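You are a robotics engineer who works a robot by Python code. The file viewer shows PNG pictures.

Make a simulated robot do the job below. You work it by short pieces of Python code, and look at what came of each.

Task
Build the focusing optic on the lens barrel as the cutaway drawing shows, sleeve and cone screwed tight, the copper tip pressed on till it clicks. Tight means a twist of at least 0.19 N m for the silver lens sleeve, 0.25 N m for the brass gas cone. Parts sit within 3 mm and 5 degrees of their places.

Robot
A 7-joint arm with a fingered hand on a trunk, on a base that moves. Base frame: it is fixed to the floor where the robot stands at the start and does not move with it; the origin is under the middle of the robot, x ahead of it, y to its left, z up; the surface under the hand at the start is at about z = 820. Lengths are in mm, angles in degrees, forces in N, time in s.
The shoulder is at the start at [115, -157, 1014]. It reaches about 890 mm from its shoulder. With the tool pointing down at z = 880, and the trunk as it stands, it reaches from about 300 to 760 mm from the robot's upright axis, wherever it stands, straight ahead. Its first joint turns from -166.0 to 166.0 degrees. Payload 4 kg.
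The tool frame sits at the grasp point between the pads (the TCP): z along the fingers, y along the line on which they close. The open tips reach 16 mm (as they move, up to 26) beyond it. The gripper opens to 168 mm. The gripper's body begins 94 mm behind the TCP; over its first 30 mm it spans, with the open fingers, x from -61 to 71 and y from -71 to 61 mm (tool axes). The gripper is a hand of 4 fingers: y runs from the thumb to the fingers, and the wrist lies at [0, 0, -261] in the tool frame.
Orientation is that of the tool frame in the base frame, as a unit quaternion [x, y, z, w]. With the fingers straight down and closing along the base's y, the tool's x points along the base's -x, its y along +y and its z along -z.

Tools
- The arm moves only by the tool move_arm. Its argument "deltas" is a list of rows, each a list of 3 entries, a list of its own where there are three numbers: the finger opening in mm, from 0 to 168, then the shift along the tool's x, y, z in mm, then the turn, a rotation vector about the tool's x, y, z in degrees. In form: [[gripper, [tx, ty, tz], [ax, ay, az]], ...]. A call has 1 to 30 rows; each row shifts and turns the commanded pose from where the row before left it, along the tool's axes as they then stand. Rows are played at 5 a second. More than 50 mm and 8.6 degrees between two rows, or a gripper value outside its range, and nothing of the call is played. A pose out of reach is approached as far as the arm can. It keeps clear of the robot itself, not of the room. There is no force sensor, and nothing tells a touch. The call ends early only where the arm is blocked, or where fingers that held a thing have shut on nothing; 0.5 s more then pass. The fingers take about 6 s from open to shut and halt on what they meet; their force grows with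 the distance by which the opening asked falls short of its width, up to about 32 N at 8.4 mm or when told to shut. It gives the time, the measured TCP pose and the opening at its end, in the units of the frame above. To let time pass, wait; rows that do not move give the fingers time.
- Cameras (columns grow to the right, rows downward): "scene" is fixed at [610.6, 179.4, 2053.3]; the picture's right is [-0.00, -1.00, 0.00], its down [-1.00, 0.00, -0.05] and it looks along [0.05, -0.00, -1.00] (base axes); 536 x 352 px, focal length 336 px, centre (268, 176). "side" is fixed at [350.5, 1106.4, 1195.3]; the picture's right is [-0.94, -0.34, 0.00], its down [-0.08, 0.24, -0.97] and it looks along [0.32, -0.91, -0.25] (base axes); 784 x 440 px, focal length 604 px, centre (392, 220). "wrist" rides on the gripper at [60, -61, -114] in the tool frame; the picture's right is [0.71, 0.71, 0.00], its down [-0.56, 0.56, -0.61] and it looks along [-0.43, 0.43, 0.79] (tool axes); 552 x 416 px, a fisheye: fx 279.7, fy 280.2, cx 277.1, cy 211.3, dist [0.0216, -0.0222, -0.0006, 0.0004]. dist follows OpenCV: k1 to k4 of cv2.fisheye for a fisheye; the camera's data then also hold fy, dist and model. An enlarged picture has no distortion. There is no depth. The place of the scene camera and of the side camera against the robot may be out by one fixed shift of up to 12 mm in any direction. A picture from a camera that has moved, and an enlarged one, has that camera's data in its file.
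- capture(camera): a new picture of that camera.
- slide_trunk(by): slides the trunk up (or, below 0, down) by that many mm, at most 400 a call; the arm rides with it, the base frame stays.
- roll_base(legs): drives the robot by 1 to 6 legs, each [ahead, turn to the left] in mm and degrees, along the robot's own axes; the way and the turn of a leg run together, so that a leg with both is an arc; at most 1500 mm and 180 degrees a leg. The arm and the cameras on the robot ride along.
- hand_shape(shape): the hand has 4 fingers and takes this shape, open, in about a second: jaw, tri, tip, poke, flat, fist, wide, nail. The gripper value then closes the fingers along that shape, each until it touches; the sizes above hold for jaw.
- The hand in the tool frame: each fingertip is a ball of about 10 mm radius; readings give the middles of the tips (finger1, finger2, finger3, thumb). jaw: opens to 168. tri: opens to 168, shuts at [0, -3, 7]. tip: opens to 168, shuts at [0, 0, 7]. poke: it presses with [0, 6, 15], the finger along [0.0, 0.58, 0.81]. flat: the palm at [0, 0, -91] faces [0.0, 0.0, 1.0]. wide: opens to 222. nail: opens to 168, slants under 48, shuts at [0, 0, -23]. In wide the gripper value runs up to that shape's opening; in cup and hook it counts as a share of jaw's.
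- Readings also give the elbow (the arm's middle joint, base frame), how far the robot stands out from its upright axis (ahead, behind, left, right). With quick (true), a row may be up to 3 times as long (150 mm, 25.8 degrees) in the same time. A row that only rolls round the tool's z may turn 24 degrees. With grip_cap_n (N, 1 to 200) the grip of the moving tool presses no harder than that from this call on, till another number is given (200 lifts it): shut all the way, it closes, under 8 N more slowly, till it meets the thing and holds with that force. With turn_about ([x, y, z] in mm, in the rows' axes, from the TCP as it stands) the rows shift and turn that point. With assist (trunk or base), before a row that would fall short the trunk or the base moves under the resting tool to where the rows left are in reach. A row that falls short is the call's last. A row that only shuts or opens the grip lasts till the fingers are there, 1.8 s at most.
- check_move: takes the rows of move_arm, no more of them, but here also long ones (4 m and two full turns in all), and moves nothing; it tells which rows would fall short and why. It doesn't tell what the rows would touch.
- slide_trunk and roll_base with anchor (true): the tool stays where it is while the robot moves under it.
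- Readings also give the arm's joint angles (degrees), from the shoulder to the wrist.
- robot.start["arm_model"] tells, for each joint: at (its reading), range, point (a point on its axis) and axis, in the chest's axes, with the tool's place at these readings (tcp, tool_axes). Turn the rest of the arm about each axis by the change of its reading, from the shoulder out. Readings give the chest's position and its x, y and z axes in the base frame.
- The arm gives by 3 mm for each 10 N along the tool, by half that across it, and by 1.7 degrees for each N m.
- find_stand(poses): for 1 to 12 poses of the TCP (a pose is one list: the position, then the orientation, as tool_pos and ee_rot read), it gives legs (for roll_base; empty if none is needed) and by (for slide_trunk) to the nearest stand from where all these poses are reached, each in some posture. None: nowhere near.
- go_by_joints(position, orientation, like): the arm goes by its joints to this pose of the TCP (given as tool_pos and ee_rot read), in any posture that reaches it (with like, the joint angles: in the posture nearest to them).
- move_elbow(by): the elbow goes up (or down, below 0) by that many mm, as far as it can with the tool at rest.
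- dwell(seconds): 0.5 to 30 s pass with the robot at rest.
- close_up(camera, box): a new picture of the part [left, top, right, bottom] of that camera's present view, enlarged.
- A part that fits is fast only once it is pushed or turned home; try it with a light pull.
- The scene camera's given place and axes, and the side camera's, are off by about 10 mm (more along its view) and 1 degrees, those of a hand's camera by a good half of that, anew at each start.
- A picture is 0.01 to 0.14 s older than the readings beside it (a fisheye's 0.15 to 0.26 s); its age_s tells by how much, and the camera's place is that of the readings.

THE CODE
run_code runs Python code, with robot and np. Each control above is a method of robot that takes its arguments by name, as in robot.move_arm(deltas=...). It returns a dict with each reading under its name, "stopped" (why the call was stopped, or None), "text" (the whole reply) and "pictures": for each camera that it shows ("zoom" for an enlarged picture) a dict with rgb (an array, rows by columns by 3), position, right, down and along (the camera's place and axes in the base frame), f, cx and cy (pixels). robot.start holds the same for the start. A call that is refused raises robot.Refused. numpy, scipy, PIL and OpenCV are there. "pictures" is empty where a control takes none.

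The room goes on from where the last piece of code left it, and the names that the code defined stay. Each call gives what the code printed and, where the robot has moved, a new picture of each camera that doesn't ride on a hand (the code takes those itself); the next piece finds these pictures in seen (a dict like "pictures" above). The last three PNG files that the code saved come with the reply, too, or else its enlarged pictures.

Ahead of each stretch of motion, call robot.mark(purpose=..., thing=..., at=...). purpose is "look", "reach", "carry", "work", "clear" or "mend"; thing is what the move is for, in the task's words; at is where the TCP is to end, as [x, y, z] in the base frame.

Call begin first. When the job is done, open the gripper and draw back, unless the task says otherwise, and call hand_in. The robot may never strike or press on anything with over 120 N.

Request:
begin()

```text
The code runs in /workdir/runs/start0.
clock: 0.0
tool_pos: [434.2, -258.8, 1044.8]
ee_rot: [0.0, 1.0, 0.0, 0.0]
gripper_width: 167.8
shape: jaw
fingertips: [[92.6, 0.4, 6.6], [0.0, 92.8, 7.7], [-92.5, 0.4, 6.5], [0.5, -93.4, 7.2]]
joint angles: [70.6, -52.9, 3.4, 103.1, 0.0, 73.6, -107.7]
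elbow: [162.5, -169.5, 1353.1]
trunk travel left (down, up): [-578.0, 12.0]
robot x, y, heading: [-1.6, -1.7, 0.0]
stands out: [540.0, 255.0, 267.0, 364.0]
chest position: [-0.1, 0.3, 1093.8]
chest axes: [[1.0, 0.0, 0.0], [0.0, 1.0, 0.0001], [0.0, -0.0001, 1.0]]
at 0 s; pictures: scene, side
```

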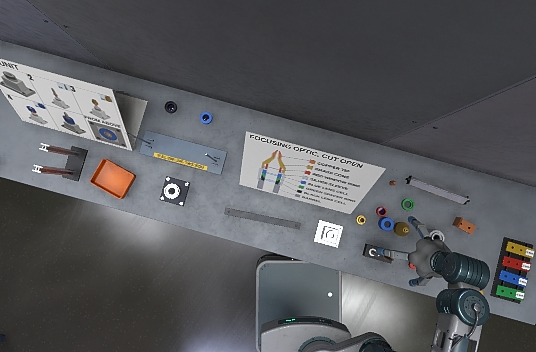

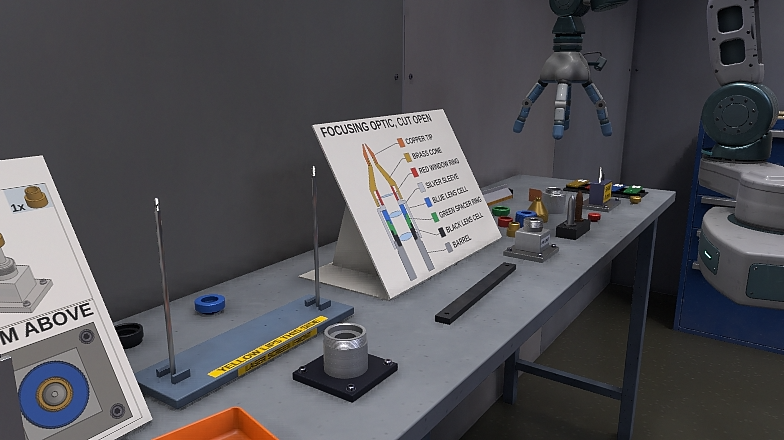

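```python
from PIL import Image
import json
def save(p,name,scale=1):
    im=Image.fromarray(np.asarray(p['rgb']).astype('uint8'))
    if scale!=1: im=im.resize((int(im.width*scale),int(im.height*scale)),Image.LANCZOS)
    im.save(name)
def zoom(cam,box,name):
    r=robot.close_up(camera=cam,box=box)
    p=r['pictures']['zoom']; save(p,name); return p
print(robot.start.keys()); print(robot.start['arm_model'])
a=zoom('side',[300,100,510,310],'a.png'); print({k:v for k,v in a.items() if k!='rgb'}, a['rgb'].shape)
b=zoom('side',[470,150,670,280],'b.png')
c=zoom('scene',[340,160,536,310],'c.png')
```

```text
dict_keys(['stopped', 'text', 'clock', 'tool_pos', 'ee_rot', 'gripper_width', 'shape', 'fingertips', 'joint angles', 'elbow', 'trunk travel left (down, up)', 'robot x, y, heading', 'stands out', 'chest position', 'chest axes', 'pictures', 'arm_model'])
{'at': [70.6, -52.92, 3.36, 103.05, -0.01, 73.59, -107.67], 'range': [[-164.0, 164.0], [-135.0, 135.0], [-84.0, 118.0], [2.0, 147.0], [-84.0, 84.0], [-115.0, 115.0], [-172.0, 172.0]], 'point': [[60.0, 0.0, -159.7], [115.2, -156.5, -79.7], [115.2, -156.5, 0.1], [164.0, -172.1, 259.8], [367.0, -236.8, 234.5], [435.4, -258.6, 213.4], [435.4, -258.6, 143.4]], 'axis': [[0.0, -0.0001, -1.0], [0.0, -0.0001, -1.0], [0.3037, 0.9528, 0.0], [0.3037, 0.9528, 0.0], [-0.2691, 0.0857, -0.9593], [0.3035, 0.9528, 0.0], [0.0001, 0.0, -1.0]], 'slides': [False, False, False, False, False, False, False], 'tcp': [435.4, -258.6, -47.4], 'tool_axes': [[-1.0, 0.0, -0.0001], [0.0, 1.0, 0.0], [0.0001, 0.0, -1.0]]}
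{'position': array([ 350.5, 1106.4, 1195.3]), 'right': array([-0.942 , -0.3356,  0.    ]), 'down': array([-0.0841,  0.2362, -0.9681]), 'along': array([ 0.3249, -0.9119, -0.2507]), 'f': 1266.5, 'cx': 364.8, 'cy': 251.4, 'age_s': 0.039} (440, 784, 3)
at 0 s; pictures: a.png, b.png, c.png
```

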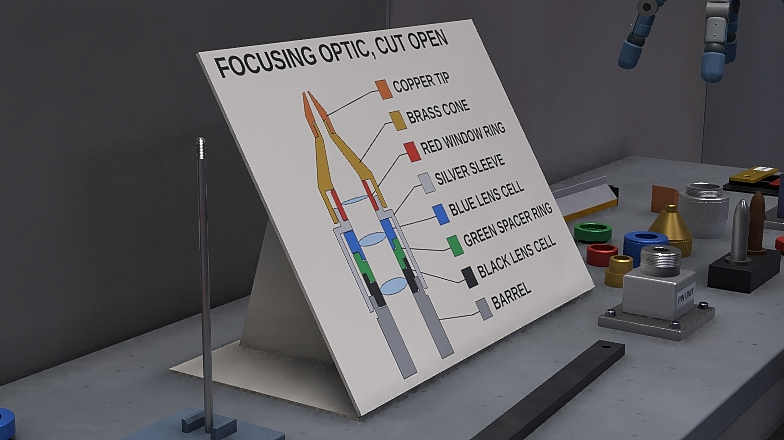

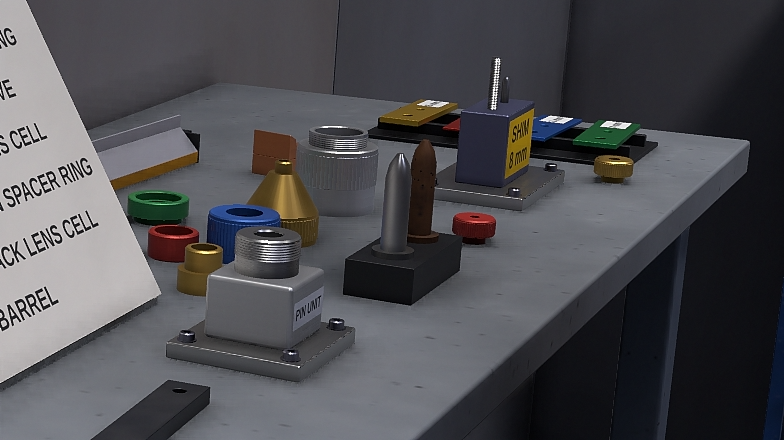

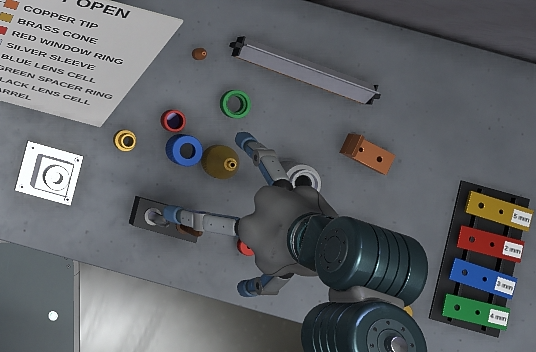

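```python
a=zoom('side',[345,135,455,290],'a.png')
b=zoom('scene',[235,125,325,205],'b.png'); save(b,'b.png',2)
c=zoom('scene',[130,85,240,220],'c.png'); save(c,'c.png',2)
```

```text
at 0 s; pictures: a.png, b.png, c.png
```

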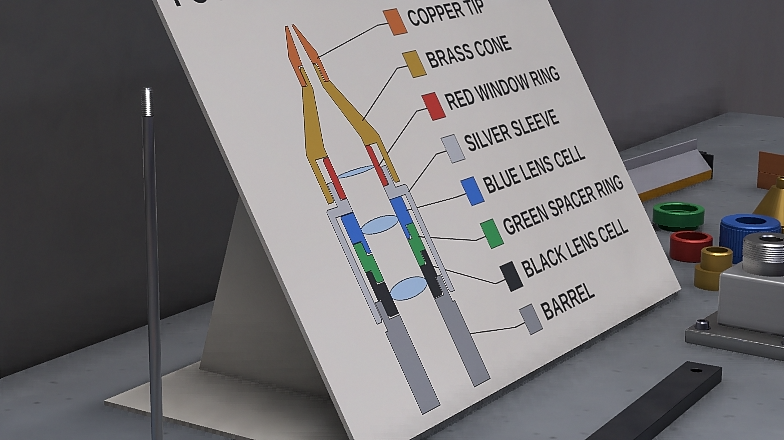

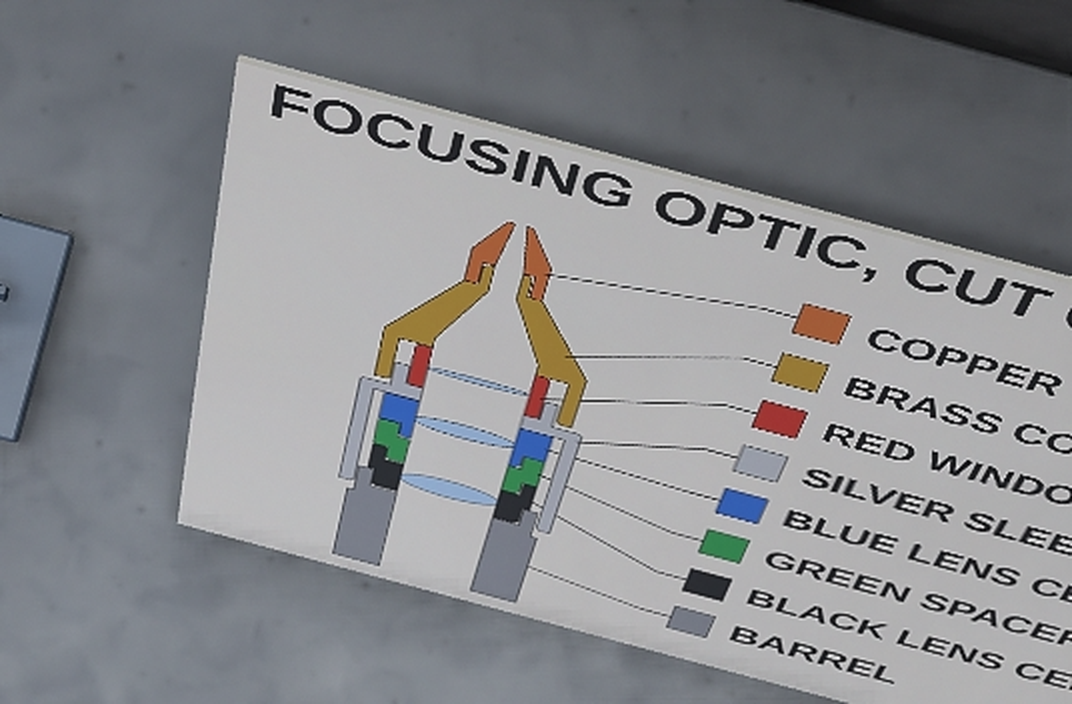

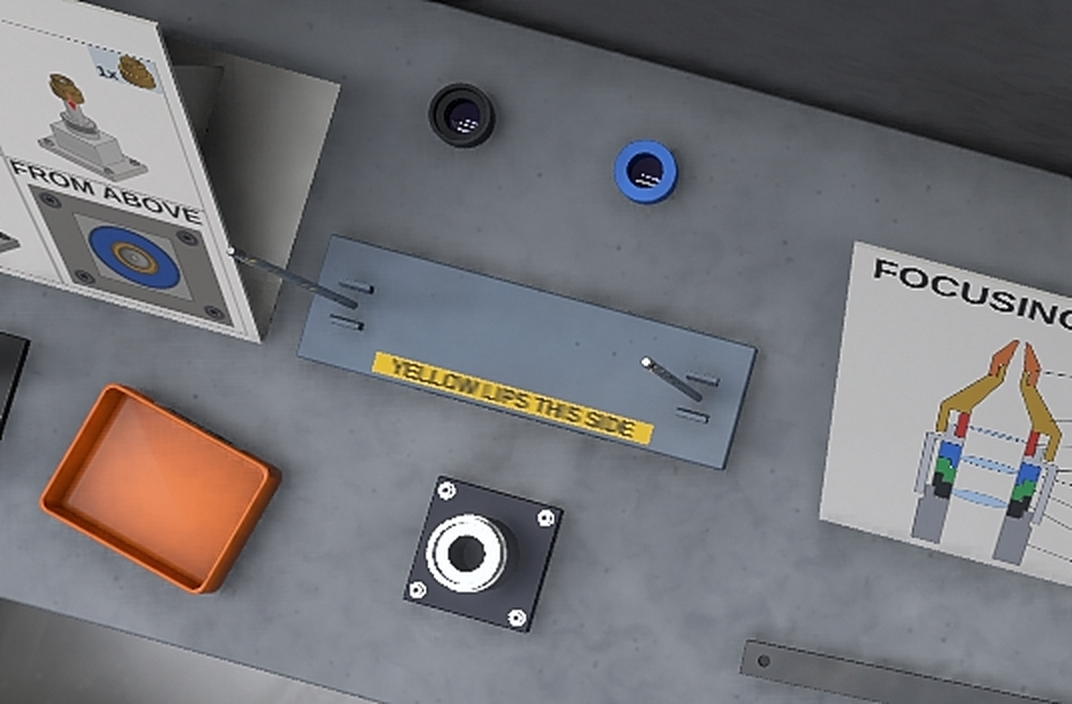

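```python
Z={}
Z['sb']=zoom('side',[285,315,405,405],'a.png')
Z['sl']=zoom('side',[105,285,235,358],'b.png')
Z['sp']=zoom('side',[480,175,585,240],'c.png')
```

```text
at 0 s; pictures: a.png, b.png, c.png
```

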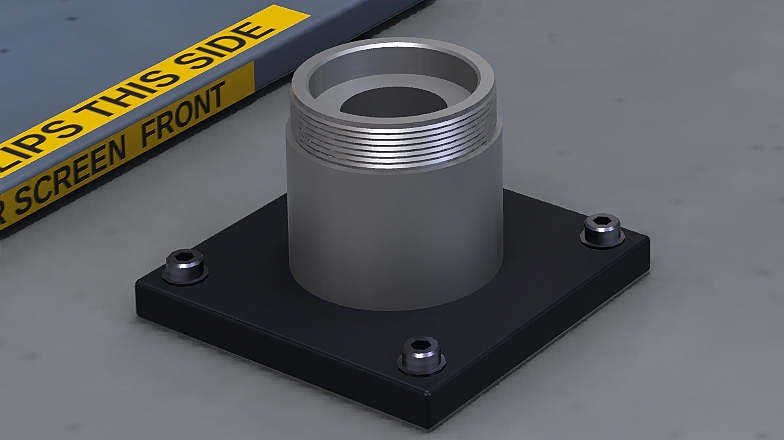

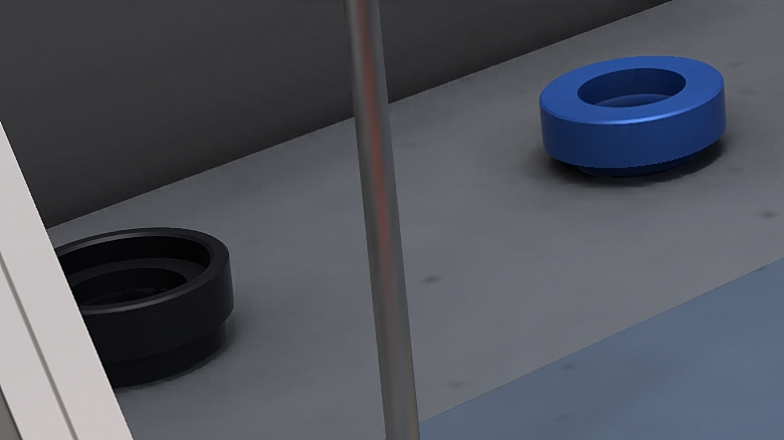

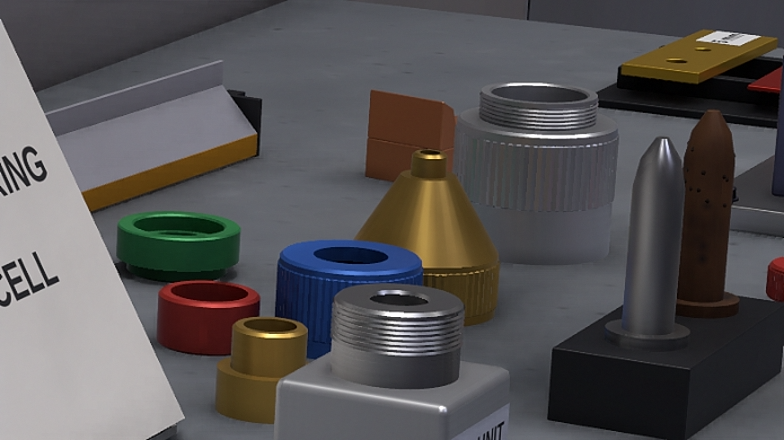

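```python
Z['tb']=zoom('scene',[130,160,220,219],'a.png'); save(Z['tb'],'a.png',2)
Z['tl']=zoom('scene',[145,85,235,144],'b.png'); save(Z['tl'],'b.png',2)
Z['tp']=zoom('scene',[358,175,458,245],'c.png'); save(Z['tp'],'c.png',2)
for k,a in Z.items(): print(k,{k:v for k,v in a.items() if k!='rgb'})
```

```text
sb {'position': array([ 350.5, 1106.4, 1195.3]), 'right': array([-0.942 , -0.3356,  0.    ]), 'down': array([-0.0841,  0.2362, -0.9681]), 'along': array([ 0.3249, -0.9119, -0.2507]), 'f': 2955.1, 'cx': 621.8, 'cy': -464.4, 'age_s': 0.039}
sl {'position': array([ 350.5, 1106.4, 1195.3]), 'right': array([-0.942 , -0.3356,  0.    ]), 'down': array([-0.0841,  0.2362, -0.9681]), 'along': array([ 0.3249, -0.9119, -0.2507]), 'f': 3643.2, 'cx': 1730.1, 'cy': -391.8, 'age_s': 0.039}
sp {'position': array([ 350.5, 1106.4, 1195.3]), 'right': array([-0.942 , -0.3356,  0.    ]), 'down': array([-0.0841,  0.2362, -0.9681]), 'along': array([ 0.3249, -0.9119, -0.2507]), 'f': 4091.6, 'cx': -559.1, 'cy': 304.6, 'age_s': 0.039}
tb {'position': array([ 610.6,  179.4, 2053.3]), 'right': array([-0.0016, -1.    ,  0.    ]), 'down': array([-0.9986,  0.0016, -0.0528]), 'along': array([ 5.280e-02, -1.000e-04, -9.986e-01]), 'f': 1998.1, 'cx': 821.9, 'cy': 95.6, 'age_s': 0.045}
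tl {'position': array([ 610.6,  179.4, 2053.3]), 'right': array([-0.0016, -1.    ,  0.    ]), 'down': array([-0.9986,  0.0016, -0.0528]), 'along': array([ 5.280e-02, -1.000e-04, -9.986e-01]), 'f': 1998.1, 'cx': 732.5, 'cy': 542.3, 'age_s': 0.045}
tp {'position': array([ 610.6,  179.4, 2053.3]), 'right': array([-0.0016, -1.    ,  0.    ]), 'down': array([-0.9986,  0.0016, -0.0528]), 'along': array([ 5.280e-02, -1.000e-04, -9.986e-01]), 'f': 1687.1, 'cx': -436.0, 'cy': 5.0, 'age_s': 0.045}
at 0 s; pictures: a.png, b.png, c.png
```

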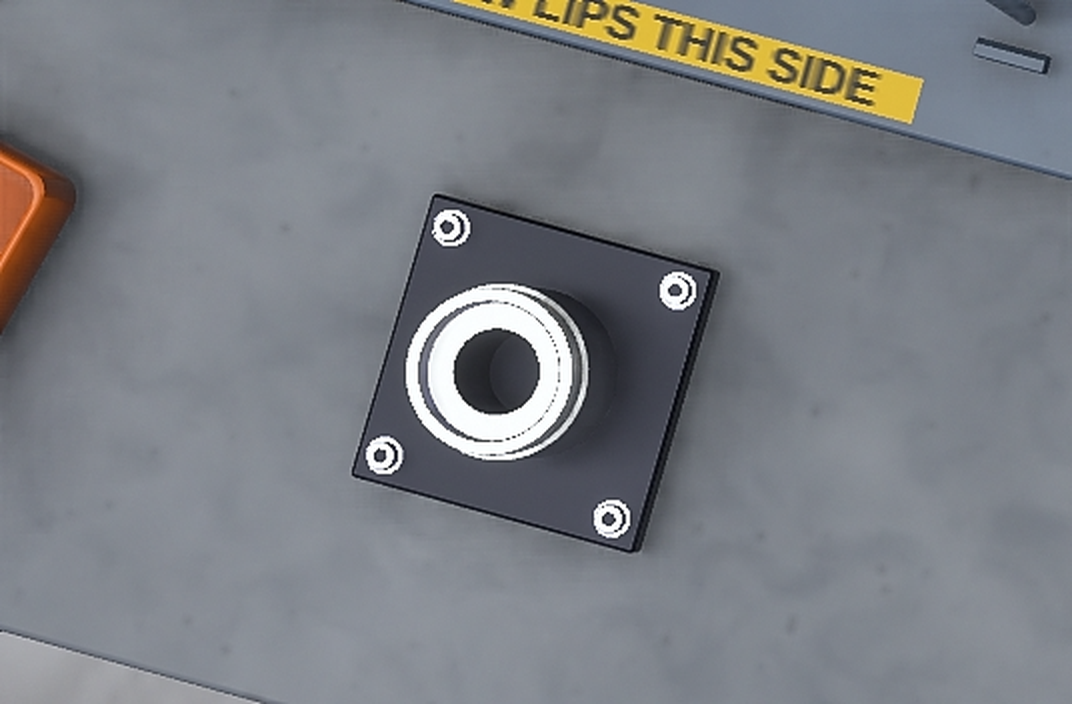

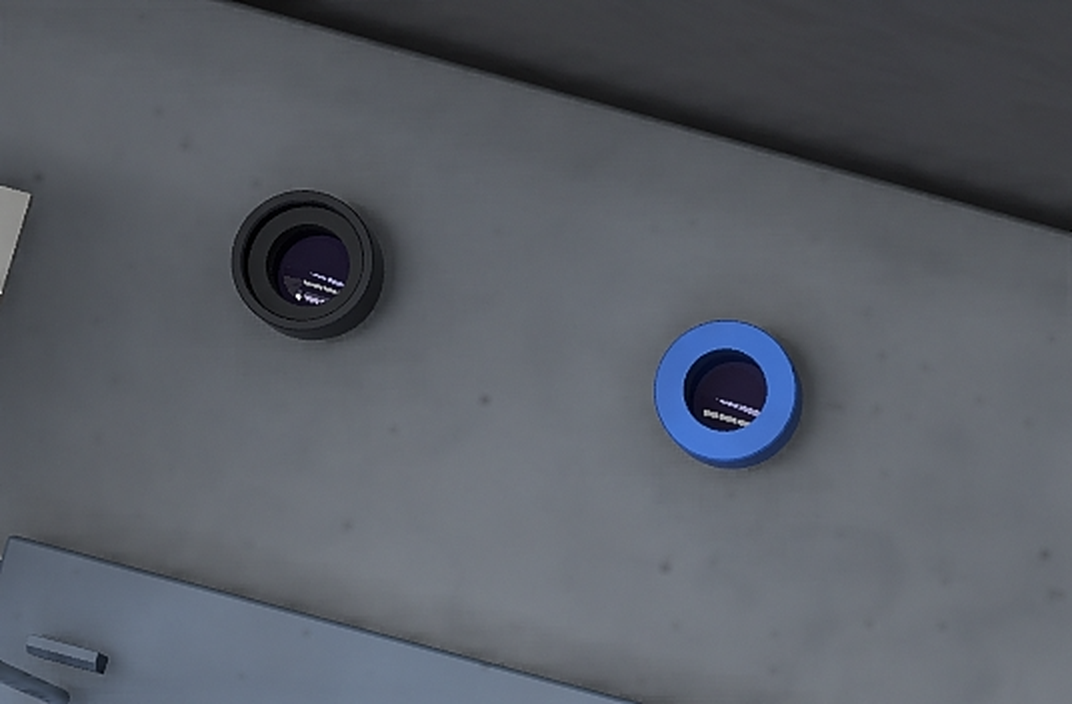

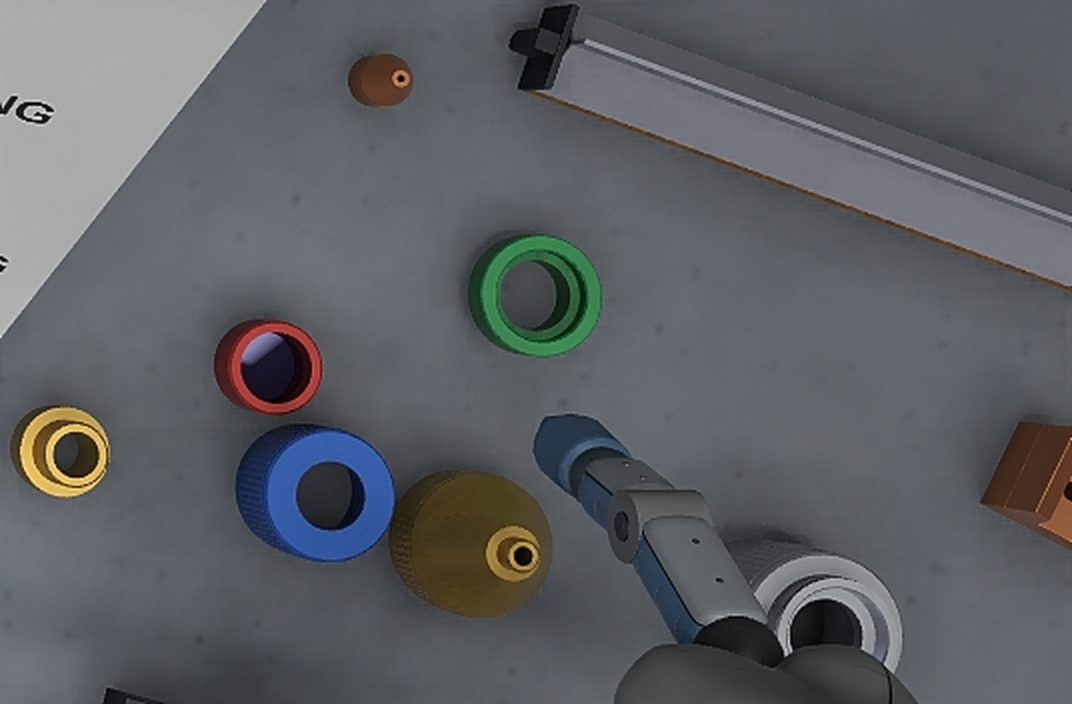

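```python
r=robot.capture(camera='wrist'); W0=r['pictures']['wrist']; save(W0,'w.png',2)
print({k:v for k,v in W0.items() if k!='rgb'}); print(r['text'])
```

```text
{'position': array([ 374.3, -320.1, 1160.4]), 'right': array([-0.7065,  0.7077, -0.0009]), 'down': array([0.5579, 0.5578, 0.6144]), 'along': array([ 0.4353,  0.4336, -0.7889]), 'f': 279.7, 'cx': 277.1, 'cy': 211.3, 'fy': 280.2, 'dist': array([ 0.0216, -0.0222, -0.0006,  0.0004]), 'model': 'fisheye', 'age_s': 0.182}
taken
at 0 s; pictures: w.png
```

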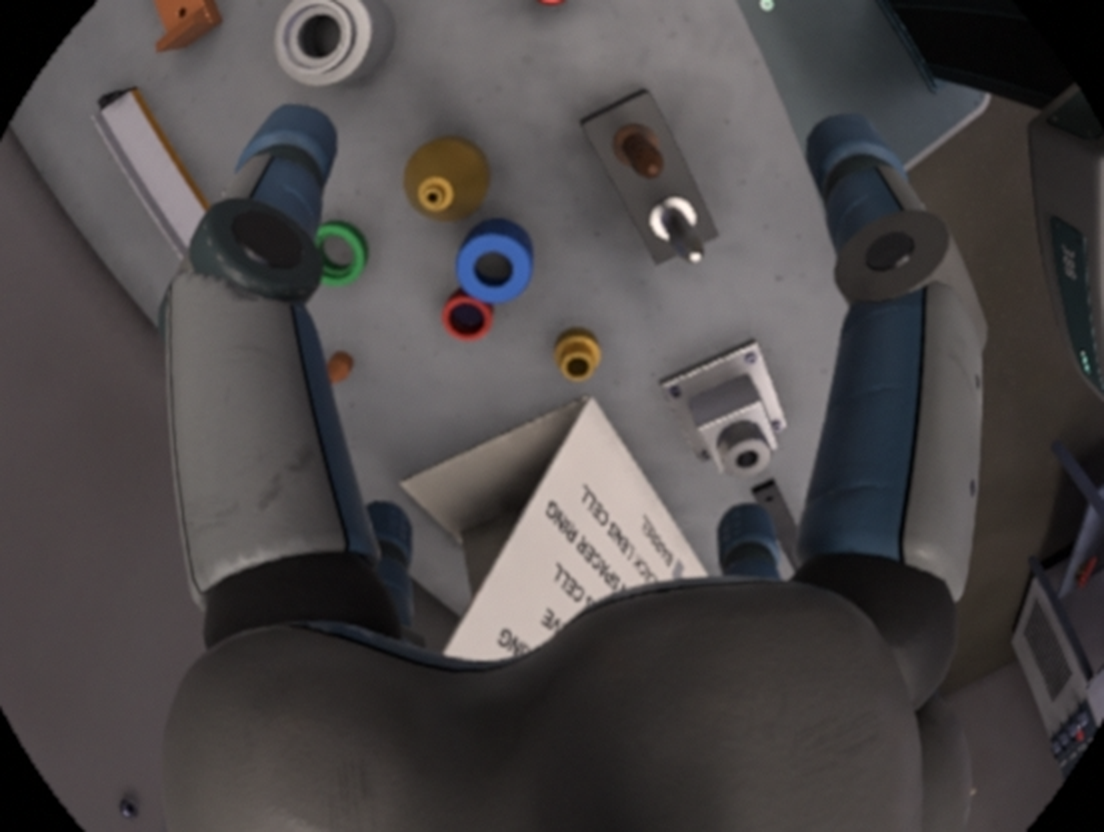

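```python
import cv2
from scipy.spatial.transform import Rotation as R
from scipy.optimize import least_squares
np.set_printoptions(precision=2,suppress=True,linewidth=150)
def ray(p,u,v):
    if p.get('model')=='fisheye':
        K=np.array([[p['f'],0,p['cx']],[0,p['fy'],p['cy']],[0,0,1]])
        x,y=cv2.fisheye.undistortPoints(np.array([[[u,v]]],float),K,np.array(p['dist'],float))[0,0]
    else:
        x=(u-p['cx'])/p['f']; y=(v-p['cy'])/p.get('fy',p['f'])
    d=x*np.array(p['right'])+y*np.array(p['down'])+np.array(p['along'])
    return np.array(p['position'],float),d/np.linalg.norm(d)
def onz(p,u,v,z):
    o,d=ray(p,u,v); return o+d*(z-o[2])/d[2]
def proj(p,X):
    X=np.atleast_2d(X)-np.array(p['position'])
    c=np.stack([X@np.array(p['right']),X@np.array(p['down']),X@np.array(p['along'])],1)
    if p.get('model')=='fisheye':
        r=np.hypot(c[:,0],c[:,1]); th=np.arctan2(r,c[:,2]); k=p['dist']
        td=th*(1+k[0]*th**2+k[1]*th**4+k[2]*th**6+k[3]*th**8)
        return np.stack([p['cx']+p['f']*td*c[:,0]/r,p['cy']+p['fy']*td*c[:,1]/r],1)
    return np.stack([p['cx']+p['f']*c[:,0]/c[:,2],p['cy']+p.get('fy',p['f'])*c[:,1]/c[:,2]],1)
def tri(obs):
    A=np.zeros((3,3));b=np.zeros(3);rs=[ray(*o) for o in obs]
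    for o,d in rs:
        M=np.eye(3)-np.outer(d,d);A+=M;b+=M@o
    X=np.linalg.solve(A,b)
    return X,[np.linalg.norm(np.cross(X-o,d)) for o,d in rs]
print('barrel top',tri([(Z['tb'],489/2,370/2),(Z['sb'],393,79)]))
print('blue top',tri([(Z['tl'],725/2,390/2),(Z['sl'],632,89)]))
print('black top',tri([(Z['tl'],302/2,260/2),(Z['sl'],128,268)]))
print('green top',tri([(Z['tp'],541/2,296/2),(Z['sp'],179,225)]))
print('red top',tri([(Z['tp'],275/2,367/2),(Z['sp'],209,293)]))
print('cone top',tri([(Z['tp'],523/2,556/2),(Z['sp'],429,154)]))
print('sleeve top',tri([(Z['tp'],832/2,637/2),(Z['sp'],539,94)]))
print('wrist')
print('green top',tri([(Z['tp'],541/2,296/2),(W0,335/2,255/2)]),tri([(Z['sp'],179,225),(W0,335/2,255/2)]))
print('red top',tri([(Z['tp'],275/2,367/2),(W0,467/2,317/2)]),tri([(Z['sp'],209,293),(W0,467/2,317/2)]))
print('cone top',tri([(Z['tp'],523/2,556/2),(W0,433/2,197/2)]),tri([(Z['sp'],429,154),(W0,433/2,197/2)]))
S=robot.start['pictures']['scene']; D=robot.start['pictures']['side']
for n,(u,v) in dict(edge1=(0,177),edge2=(260,253),edge3=(536,322),back1=(0,42),back2=(536,181)).items(): print(n,onz(S,u,v,820))
Z['d1']=zoom('side',[355,180,440,285],'a.png'); save(Z['d1'],'a.png',2)
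Z['d2']=zoom('scene',[245,143,300,197],'b.png'); save(Z['d2'],'b.png',2.5)
Z['d3']=zoom('scene',[230,120,400,225],'c.png'); save(Z['d3'],'c.png',2)
```

```text
barrel top (array([620.02, 513.9 , 893.75]), [np.float64(0.561025208950692), np.float64(0.5610252089505942)])
blue top (array([886.79, 404.27, 854.36]), [np.float64(1.7168977810617714), np.float64(1.7168977810622383)])
black top (array([925.59, 532.13, 856.2 ]), [np.float64(0.8138398532968831), np.float64(0.8138398532968187)])
green top (array([ 575.36, -318.93,  857.59]), [np.float64(3.581030260097054), np.float64(3.5810302600967736)])
red top (array([ 549.9 , -224.7 ,  857.44]), [np.float64(2.9355679407158908), np.float64(2.9355679407158943)])
cone top (array([ 487.94, -295.27,  894.95]), [np.float64(3.23689729666446), np.float64(3.2368972966644614)])
sleeve top (array([ 460.75, -398.35,  897.91]), [np.float64(3.18351280442298), np.float64(3.183512804423009)])
wrist
green top (array([ 570.  , -337.7 ,  812.79]), [np.float64(0.7961723798000186), np.float64(0.7961723798000309)]) (array([ 568.32, -335.44,  845.8 ]), [np.float64(15.169256522751162), np.float64(15.16925652275124)])
red top (array([ 543.74, -239.12,  813.78]), [np.float64(1.3461109363708506), np.float64(1.3461109363709725)]) (array([ 542.93, -244.02,  845.86]), [np.float64(14.271312591708652), np.float64(14.27131259170857)])
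cone top (array([ 479.57, -312.38,  853.1 ]), [np.float64(0.9047295335959632), np.float64(0.9047295335960422)]) (array([ 480.83, -312.23,  886.68]), [np.float64(12.6642839621406), np.float64(12.664283962140425)])
edge1 [ 673.7  1165.68  820.  ]
edge2 [395.42 208.82 820.  ]
edge3 [ 148.17 -784.24  820.  ]
back1 [1182.04 1186.3   820.  ]
back2 [ 655.82 -806.47  820.  ]
at 0 s; pictures: a.png, b.png, c.png
```

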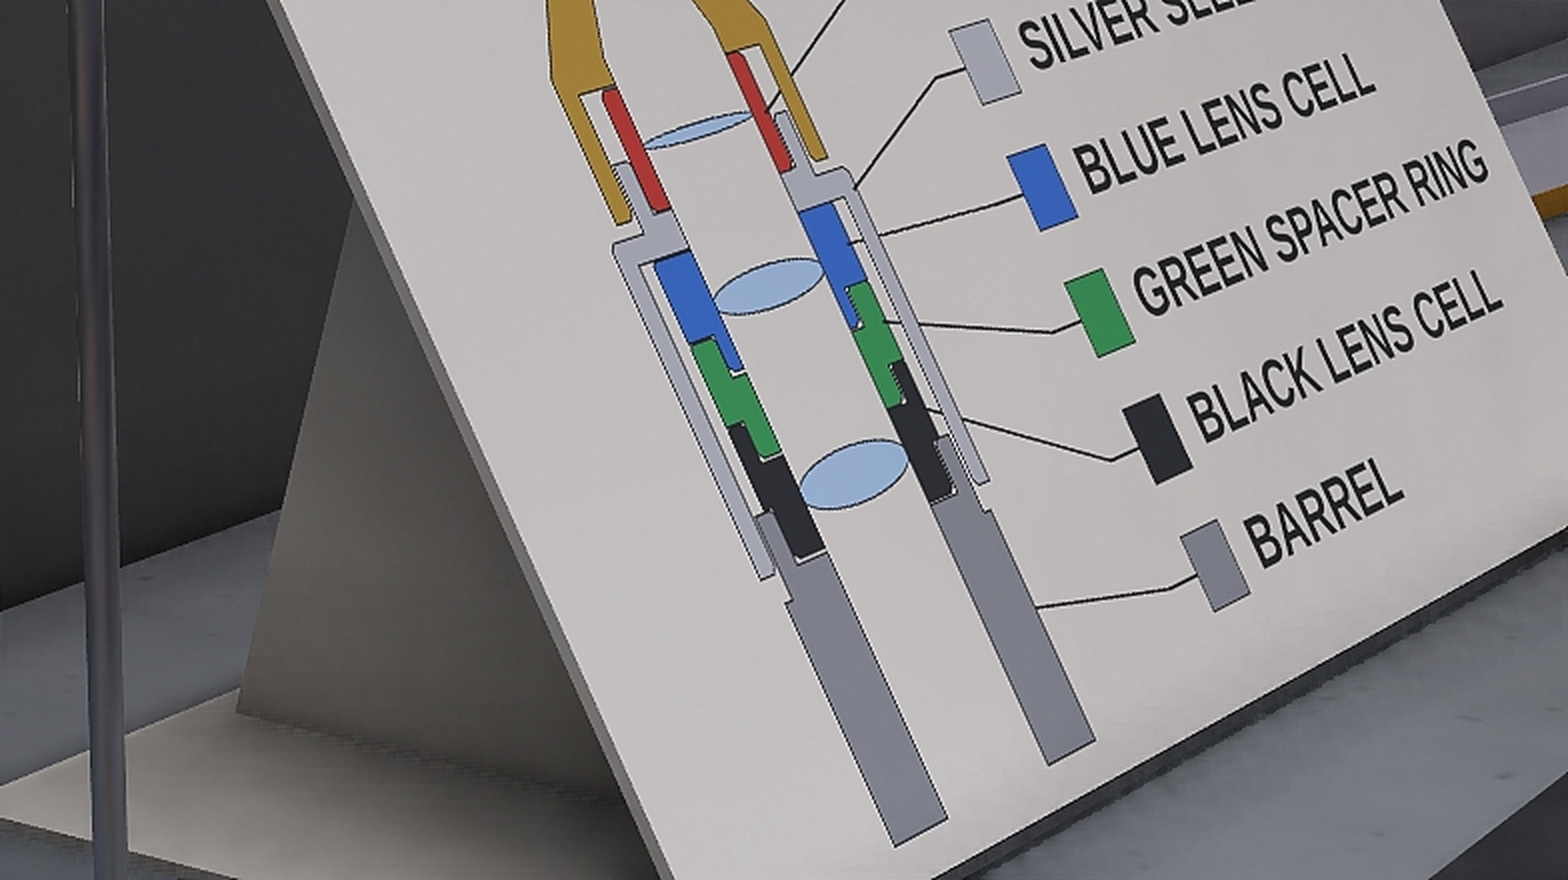

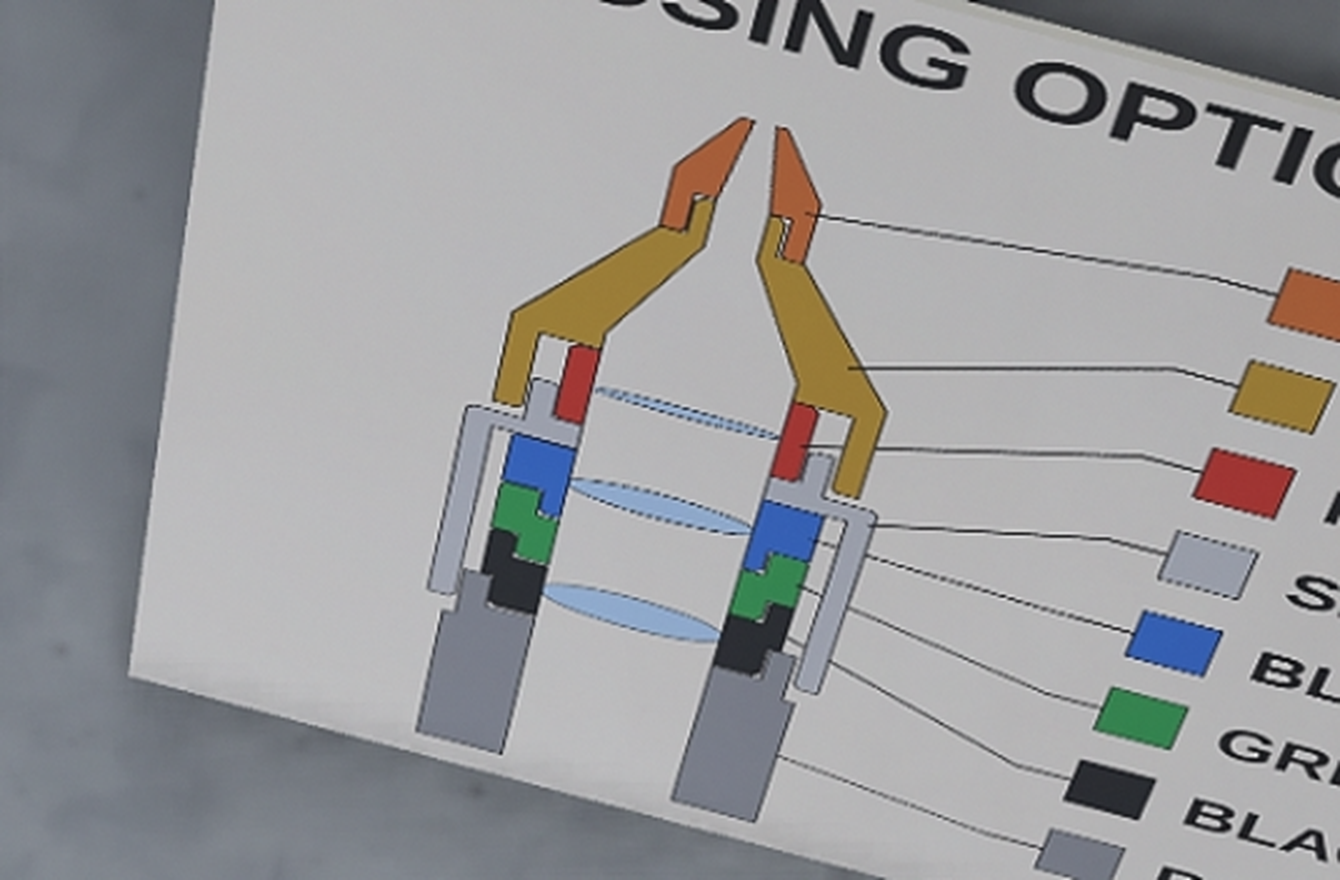

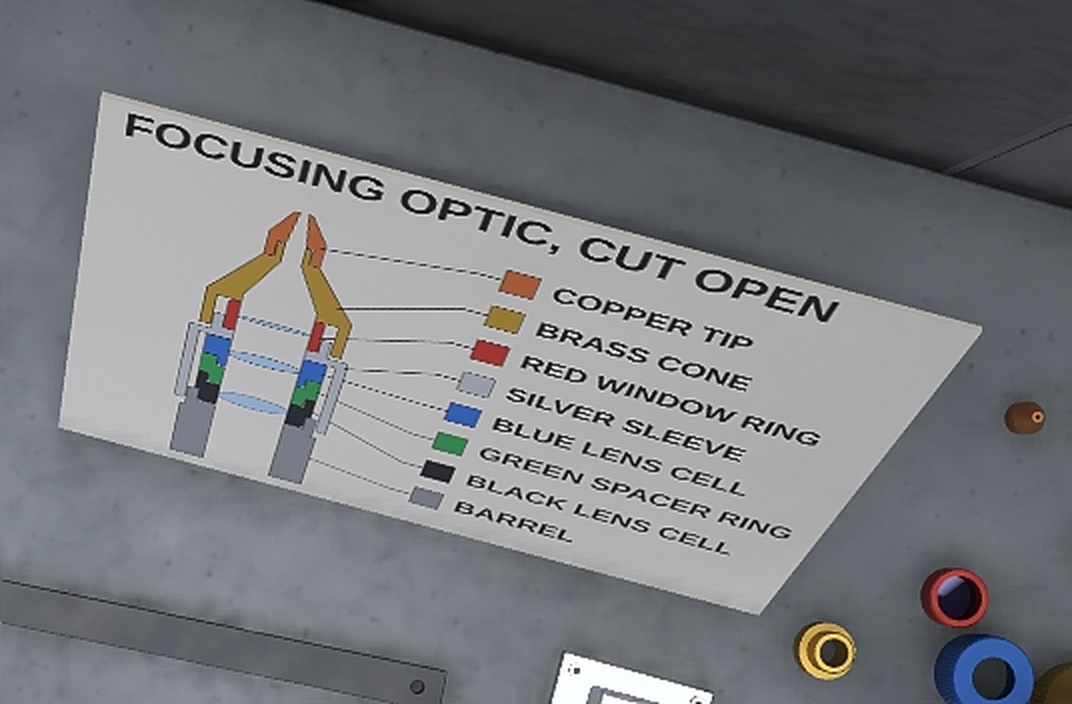

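```python
Z['d0']=zoom('side',[300,100,510,310],'x.png')
Z['d4']=zoom('side',[345,135,425,215],'x.png')
cs=[(201,52),(471,19),(595,287),(361,416)]; ct=[(103,96),(980,330),(761,614),(59,427)]
BC=[]
for s,t in zip(cs,ct):
    X,e=tri([(Z['d0'],*s),(Z['d3'],t[0]/2,t[1]/2)]);BC.append(X);print(X,e)
BC=np.array(BC)
ex=(BC[1]-BC[0]+BC[2]-BC[3])/2; ey=(BC[3]-BC[0]+BC[2]-BC[1])/2
print(np.linalg.norm(ex),np.linalg.norm(ey),ex@ey/np.linalg.norm(ex)/np.linalg.norm(ey), np.degrees(np.arctan2(ex[1],ex[0])))
w,h=np.linalg.norm(ex),np.linalg.norm(ey)
def rect(p,s=8,x0=30,x1=170,y0=30,y1=250):
    q=Z['d0']
    pts=np.array([[(u-q['cx'])/q['f']*p['f']+p['cx'],(v-q['cy'])/q['f']*p['f']+p['cy']] for u,v in cs],np.float32)
    dst=((np.array([[0,0],[w,0],[w,h],[0,h]])-[x0,y0])*s).astype(np.float32)
    H=cv2.getPerspectiveTransform(pts,dst)
    return cv2.warpPerspective(p['rgb'],H,(int((x1-x0)*s),int((y1-y0)*s)),flags=cv2.INTER_CUBIC)
Image.fromarray(rect(Z['d1'],8,40,160,120,260)).save('a.png')
Image.fromarray(rect(Z['d4'],8,40,160,30,160)).save('b.png')
import os; os.remove('x.png')
```

```text
[ 788.43  241.6  1101.29] [np.float64(1.1617890206054815), np.float64(1.1617890206051615)]
[ 682.75 -153.88 1101.77] [np.float64(2.594601695793213), np.float64(2.594601695793241)]
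[ 539.65 -116.71  843.89] [np.float64(2.3774612005639932), np.float64(2.377461200564003)]
[645.55 283.03 843.19] [np.float64(1.221910183334717), np.float64(1.2219101833347579)]
411.4443682937348 297.57522726613837 -0.005323437809781494 -104.89937378864002
at 0 s; pictures: a.png, b.png
```

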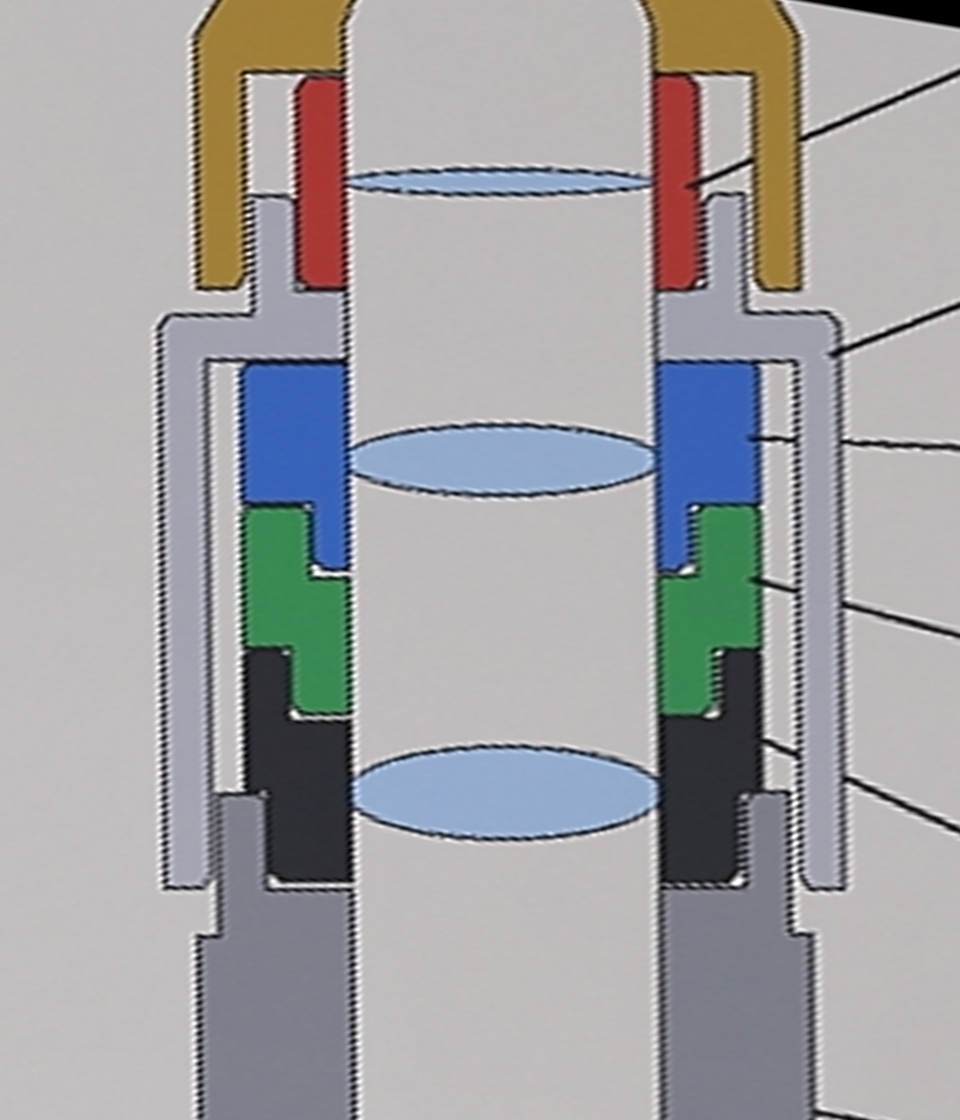

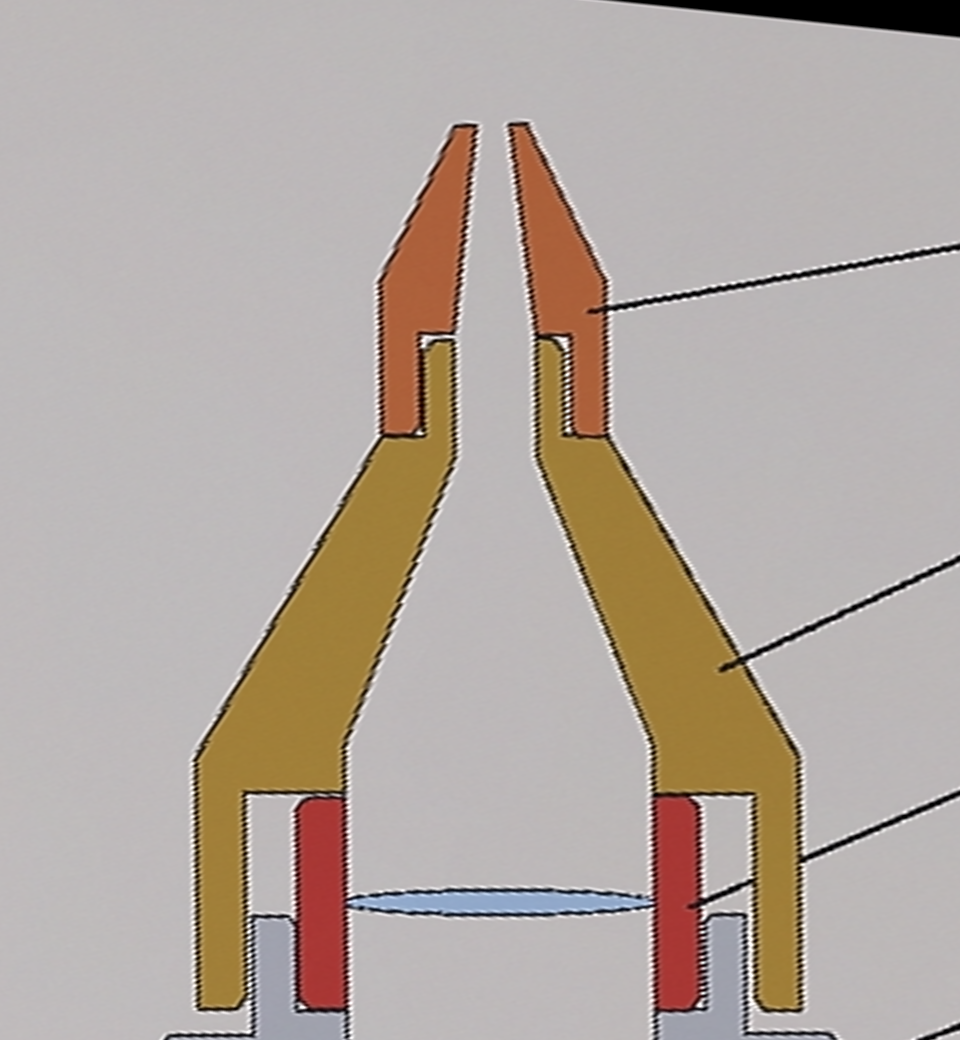

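```python
Z['sh']=zoom('side',[490,20,640,150],'a.png'); save(Z['sh'],'a.png',1.5)
Z['sr']=zoom('side',[480,150,784,440],'b.png'); save(Z['sr'],'b.png',1.5)
Z['tr']=zoom('scene',[230,210,536,352],'c.png'); save(Z['tr'],'c.png',2)
q=[0,1,0,0]
print(robot.find_stand(poses=[[925,540,840]+q,[887,404,840]+q,[620,514,900]+q,[925,540,1000]+q])['text'])
print(robot.find_stand(poses=[[570,-335,840]+q,[455,-415,860]+q,[650,-275,840]+q,[620,514,900]+q,[620,514,1020]+q])['text'])
print(robot.find_stand(poses=[[925,540,840]+q,[570,-335,840]+q,[620,514,900]+q])['text'])
```

```text
legs: [[0.0, 65.6], [906.2, 0.0], [0.0, -65.6]]
by: 0.0
legs: [[0.0, 26.6], [335.4, 0.0], [0.0, 3.4]]
by: 0.0
legs: None
by: None
at 0 s; pictures: scene, side, a.png, b.png, c.png
```

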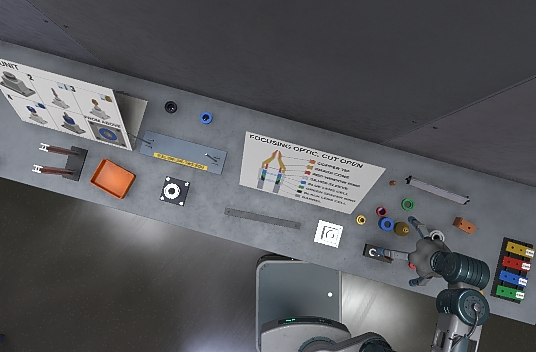

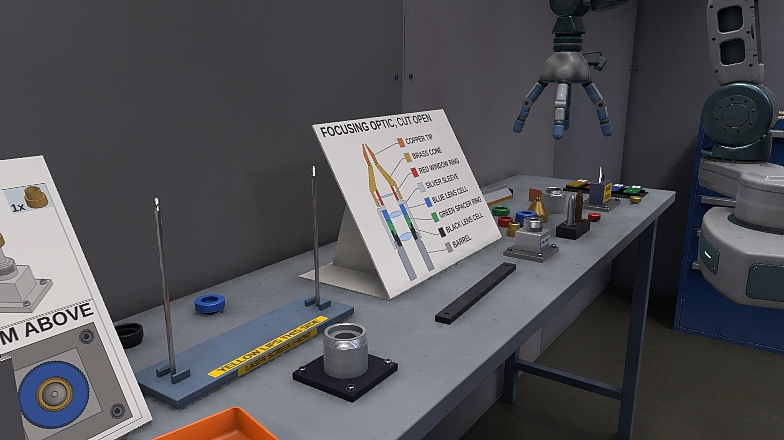

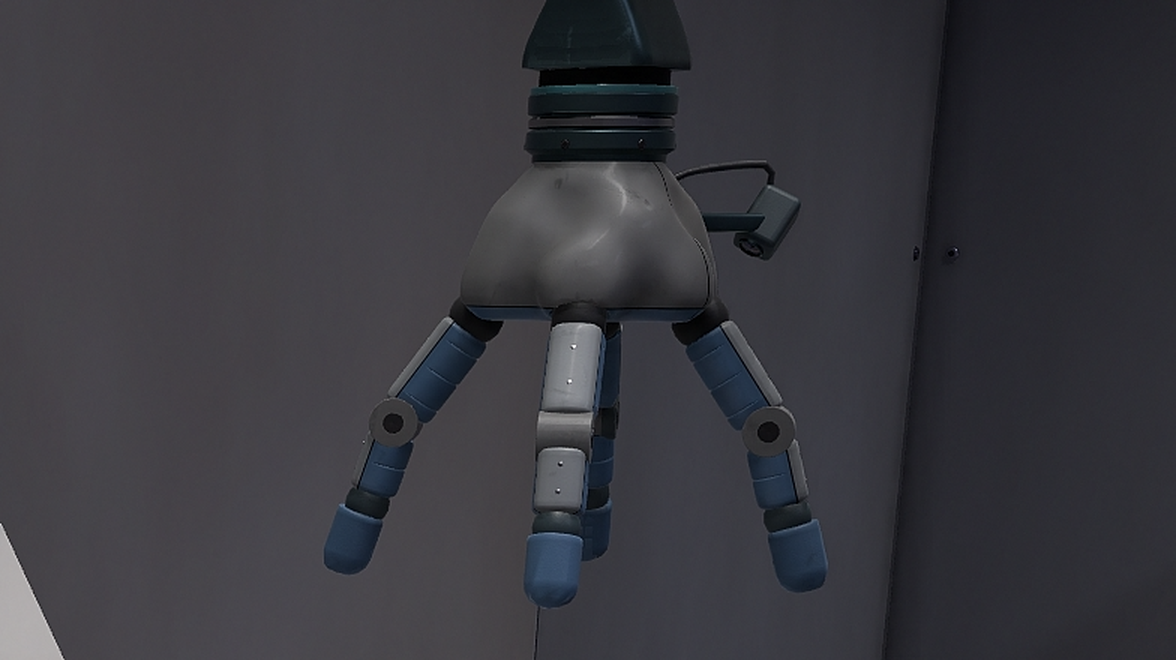

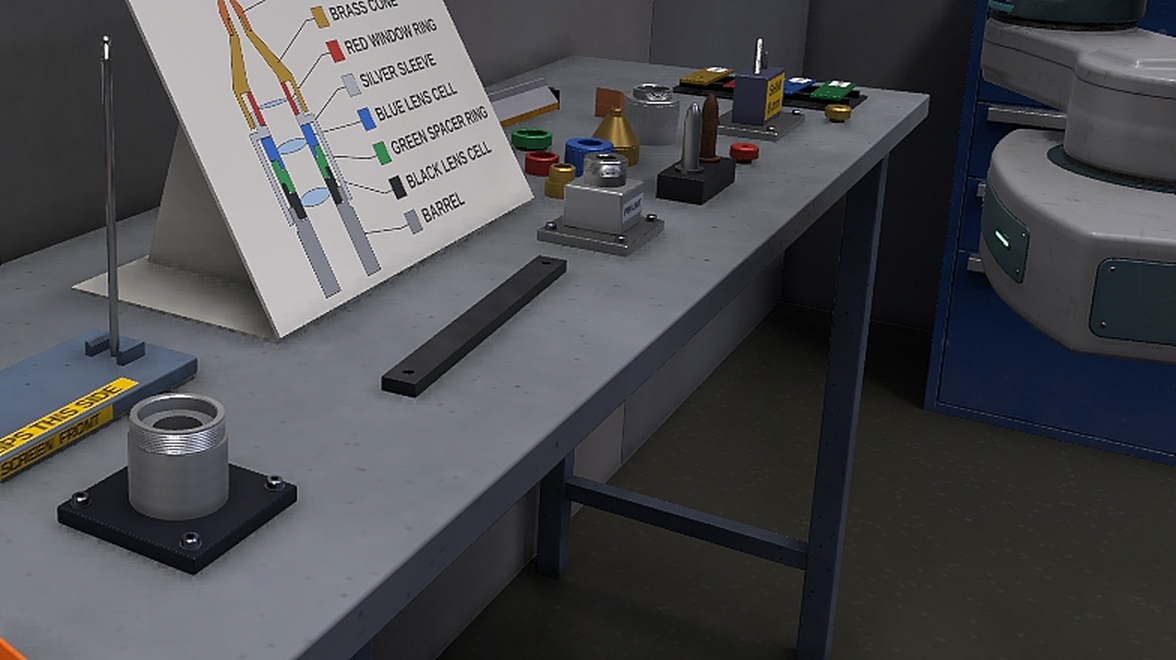

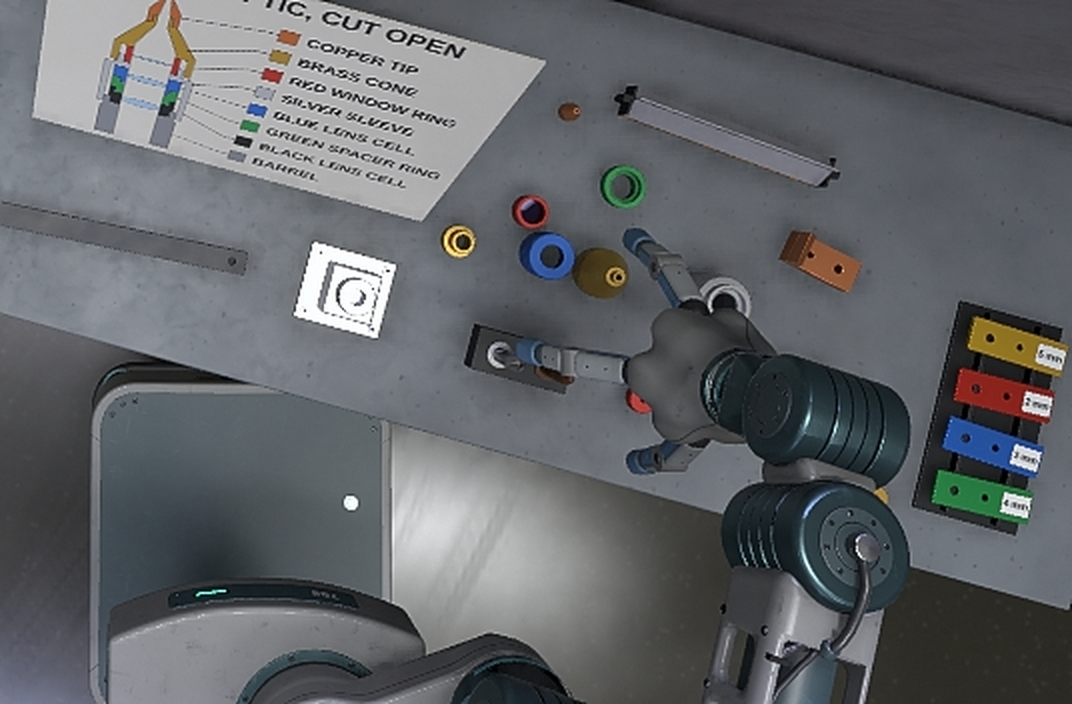

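```python
ST=robot.start
Z['w1']=zoom('wrist',[140,55,320,200],'a.png'); save(Z['w1'],'a.png',2)
Z['w2']=zoom('wrist',[270,150,410,260],'b.png'); save(Z['w2'],'b.png',2)
Z['w3']=zoom('wrist',[70,0,210,100],'c.png'); save(Z['w3'],'c.png',2)
for k in ['w1','w2','w3']: print(k,{k:v for k,v in Z[k].items() if k!='rgb'})
r=robot.capture(camera='side'); print(r.keys())
```

```text
w1 {'position': array([ 374.3, -320.1, 1160.4]), 'right': array([-0.71,  0.71, -0.  ]), 'down': array([0.56, 0.56, 0.61]), 'along': array([ 0.44,  0.43, -0.79]), 'f': 713.7, 'cx': 429.0, 'cy': 534.5, 'age_s': 0.182}
w2 {'position': array([ 374.3, -320.1, 1160.4]), 'right': array([-0.71,  0.71, -0.  ]), 'down': array([0.56, 0.56, 0.61]), 'along': array([ 0.44,  0.43, -0.79]), 'f': 1009.4, 'cx': 25.7, 'cy': 301.4, 'age_s': 0.182}
w3 {'position': array([ 374.3, -320.1, 1160.4]), 'right': array([-0.71,  0.71, -0.  ]), 'down': array([0.56, 0.56, 0.61]), 'along': array([ 0.44,  0.43, -0.79]), 'f': 554.3, 'cx': 694.7, 'cy': 747.8, 'age_s': 0.182}
dict_keys(['stopped', 'text', 'taken', 'pictures'])
at 0 s; pictures: a.png, b.png, c.png
```

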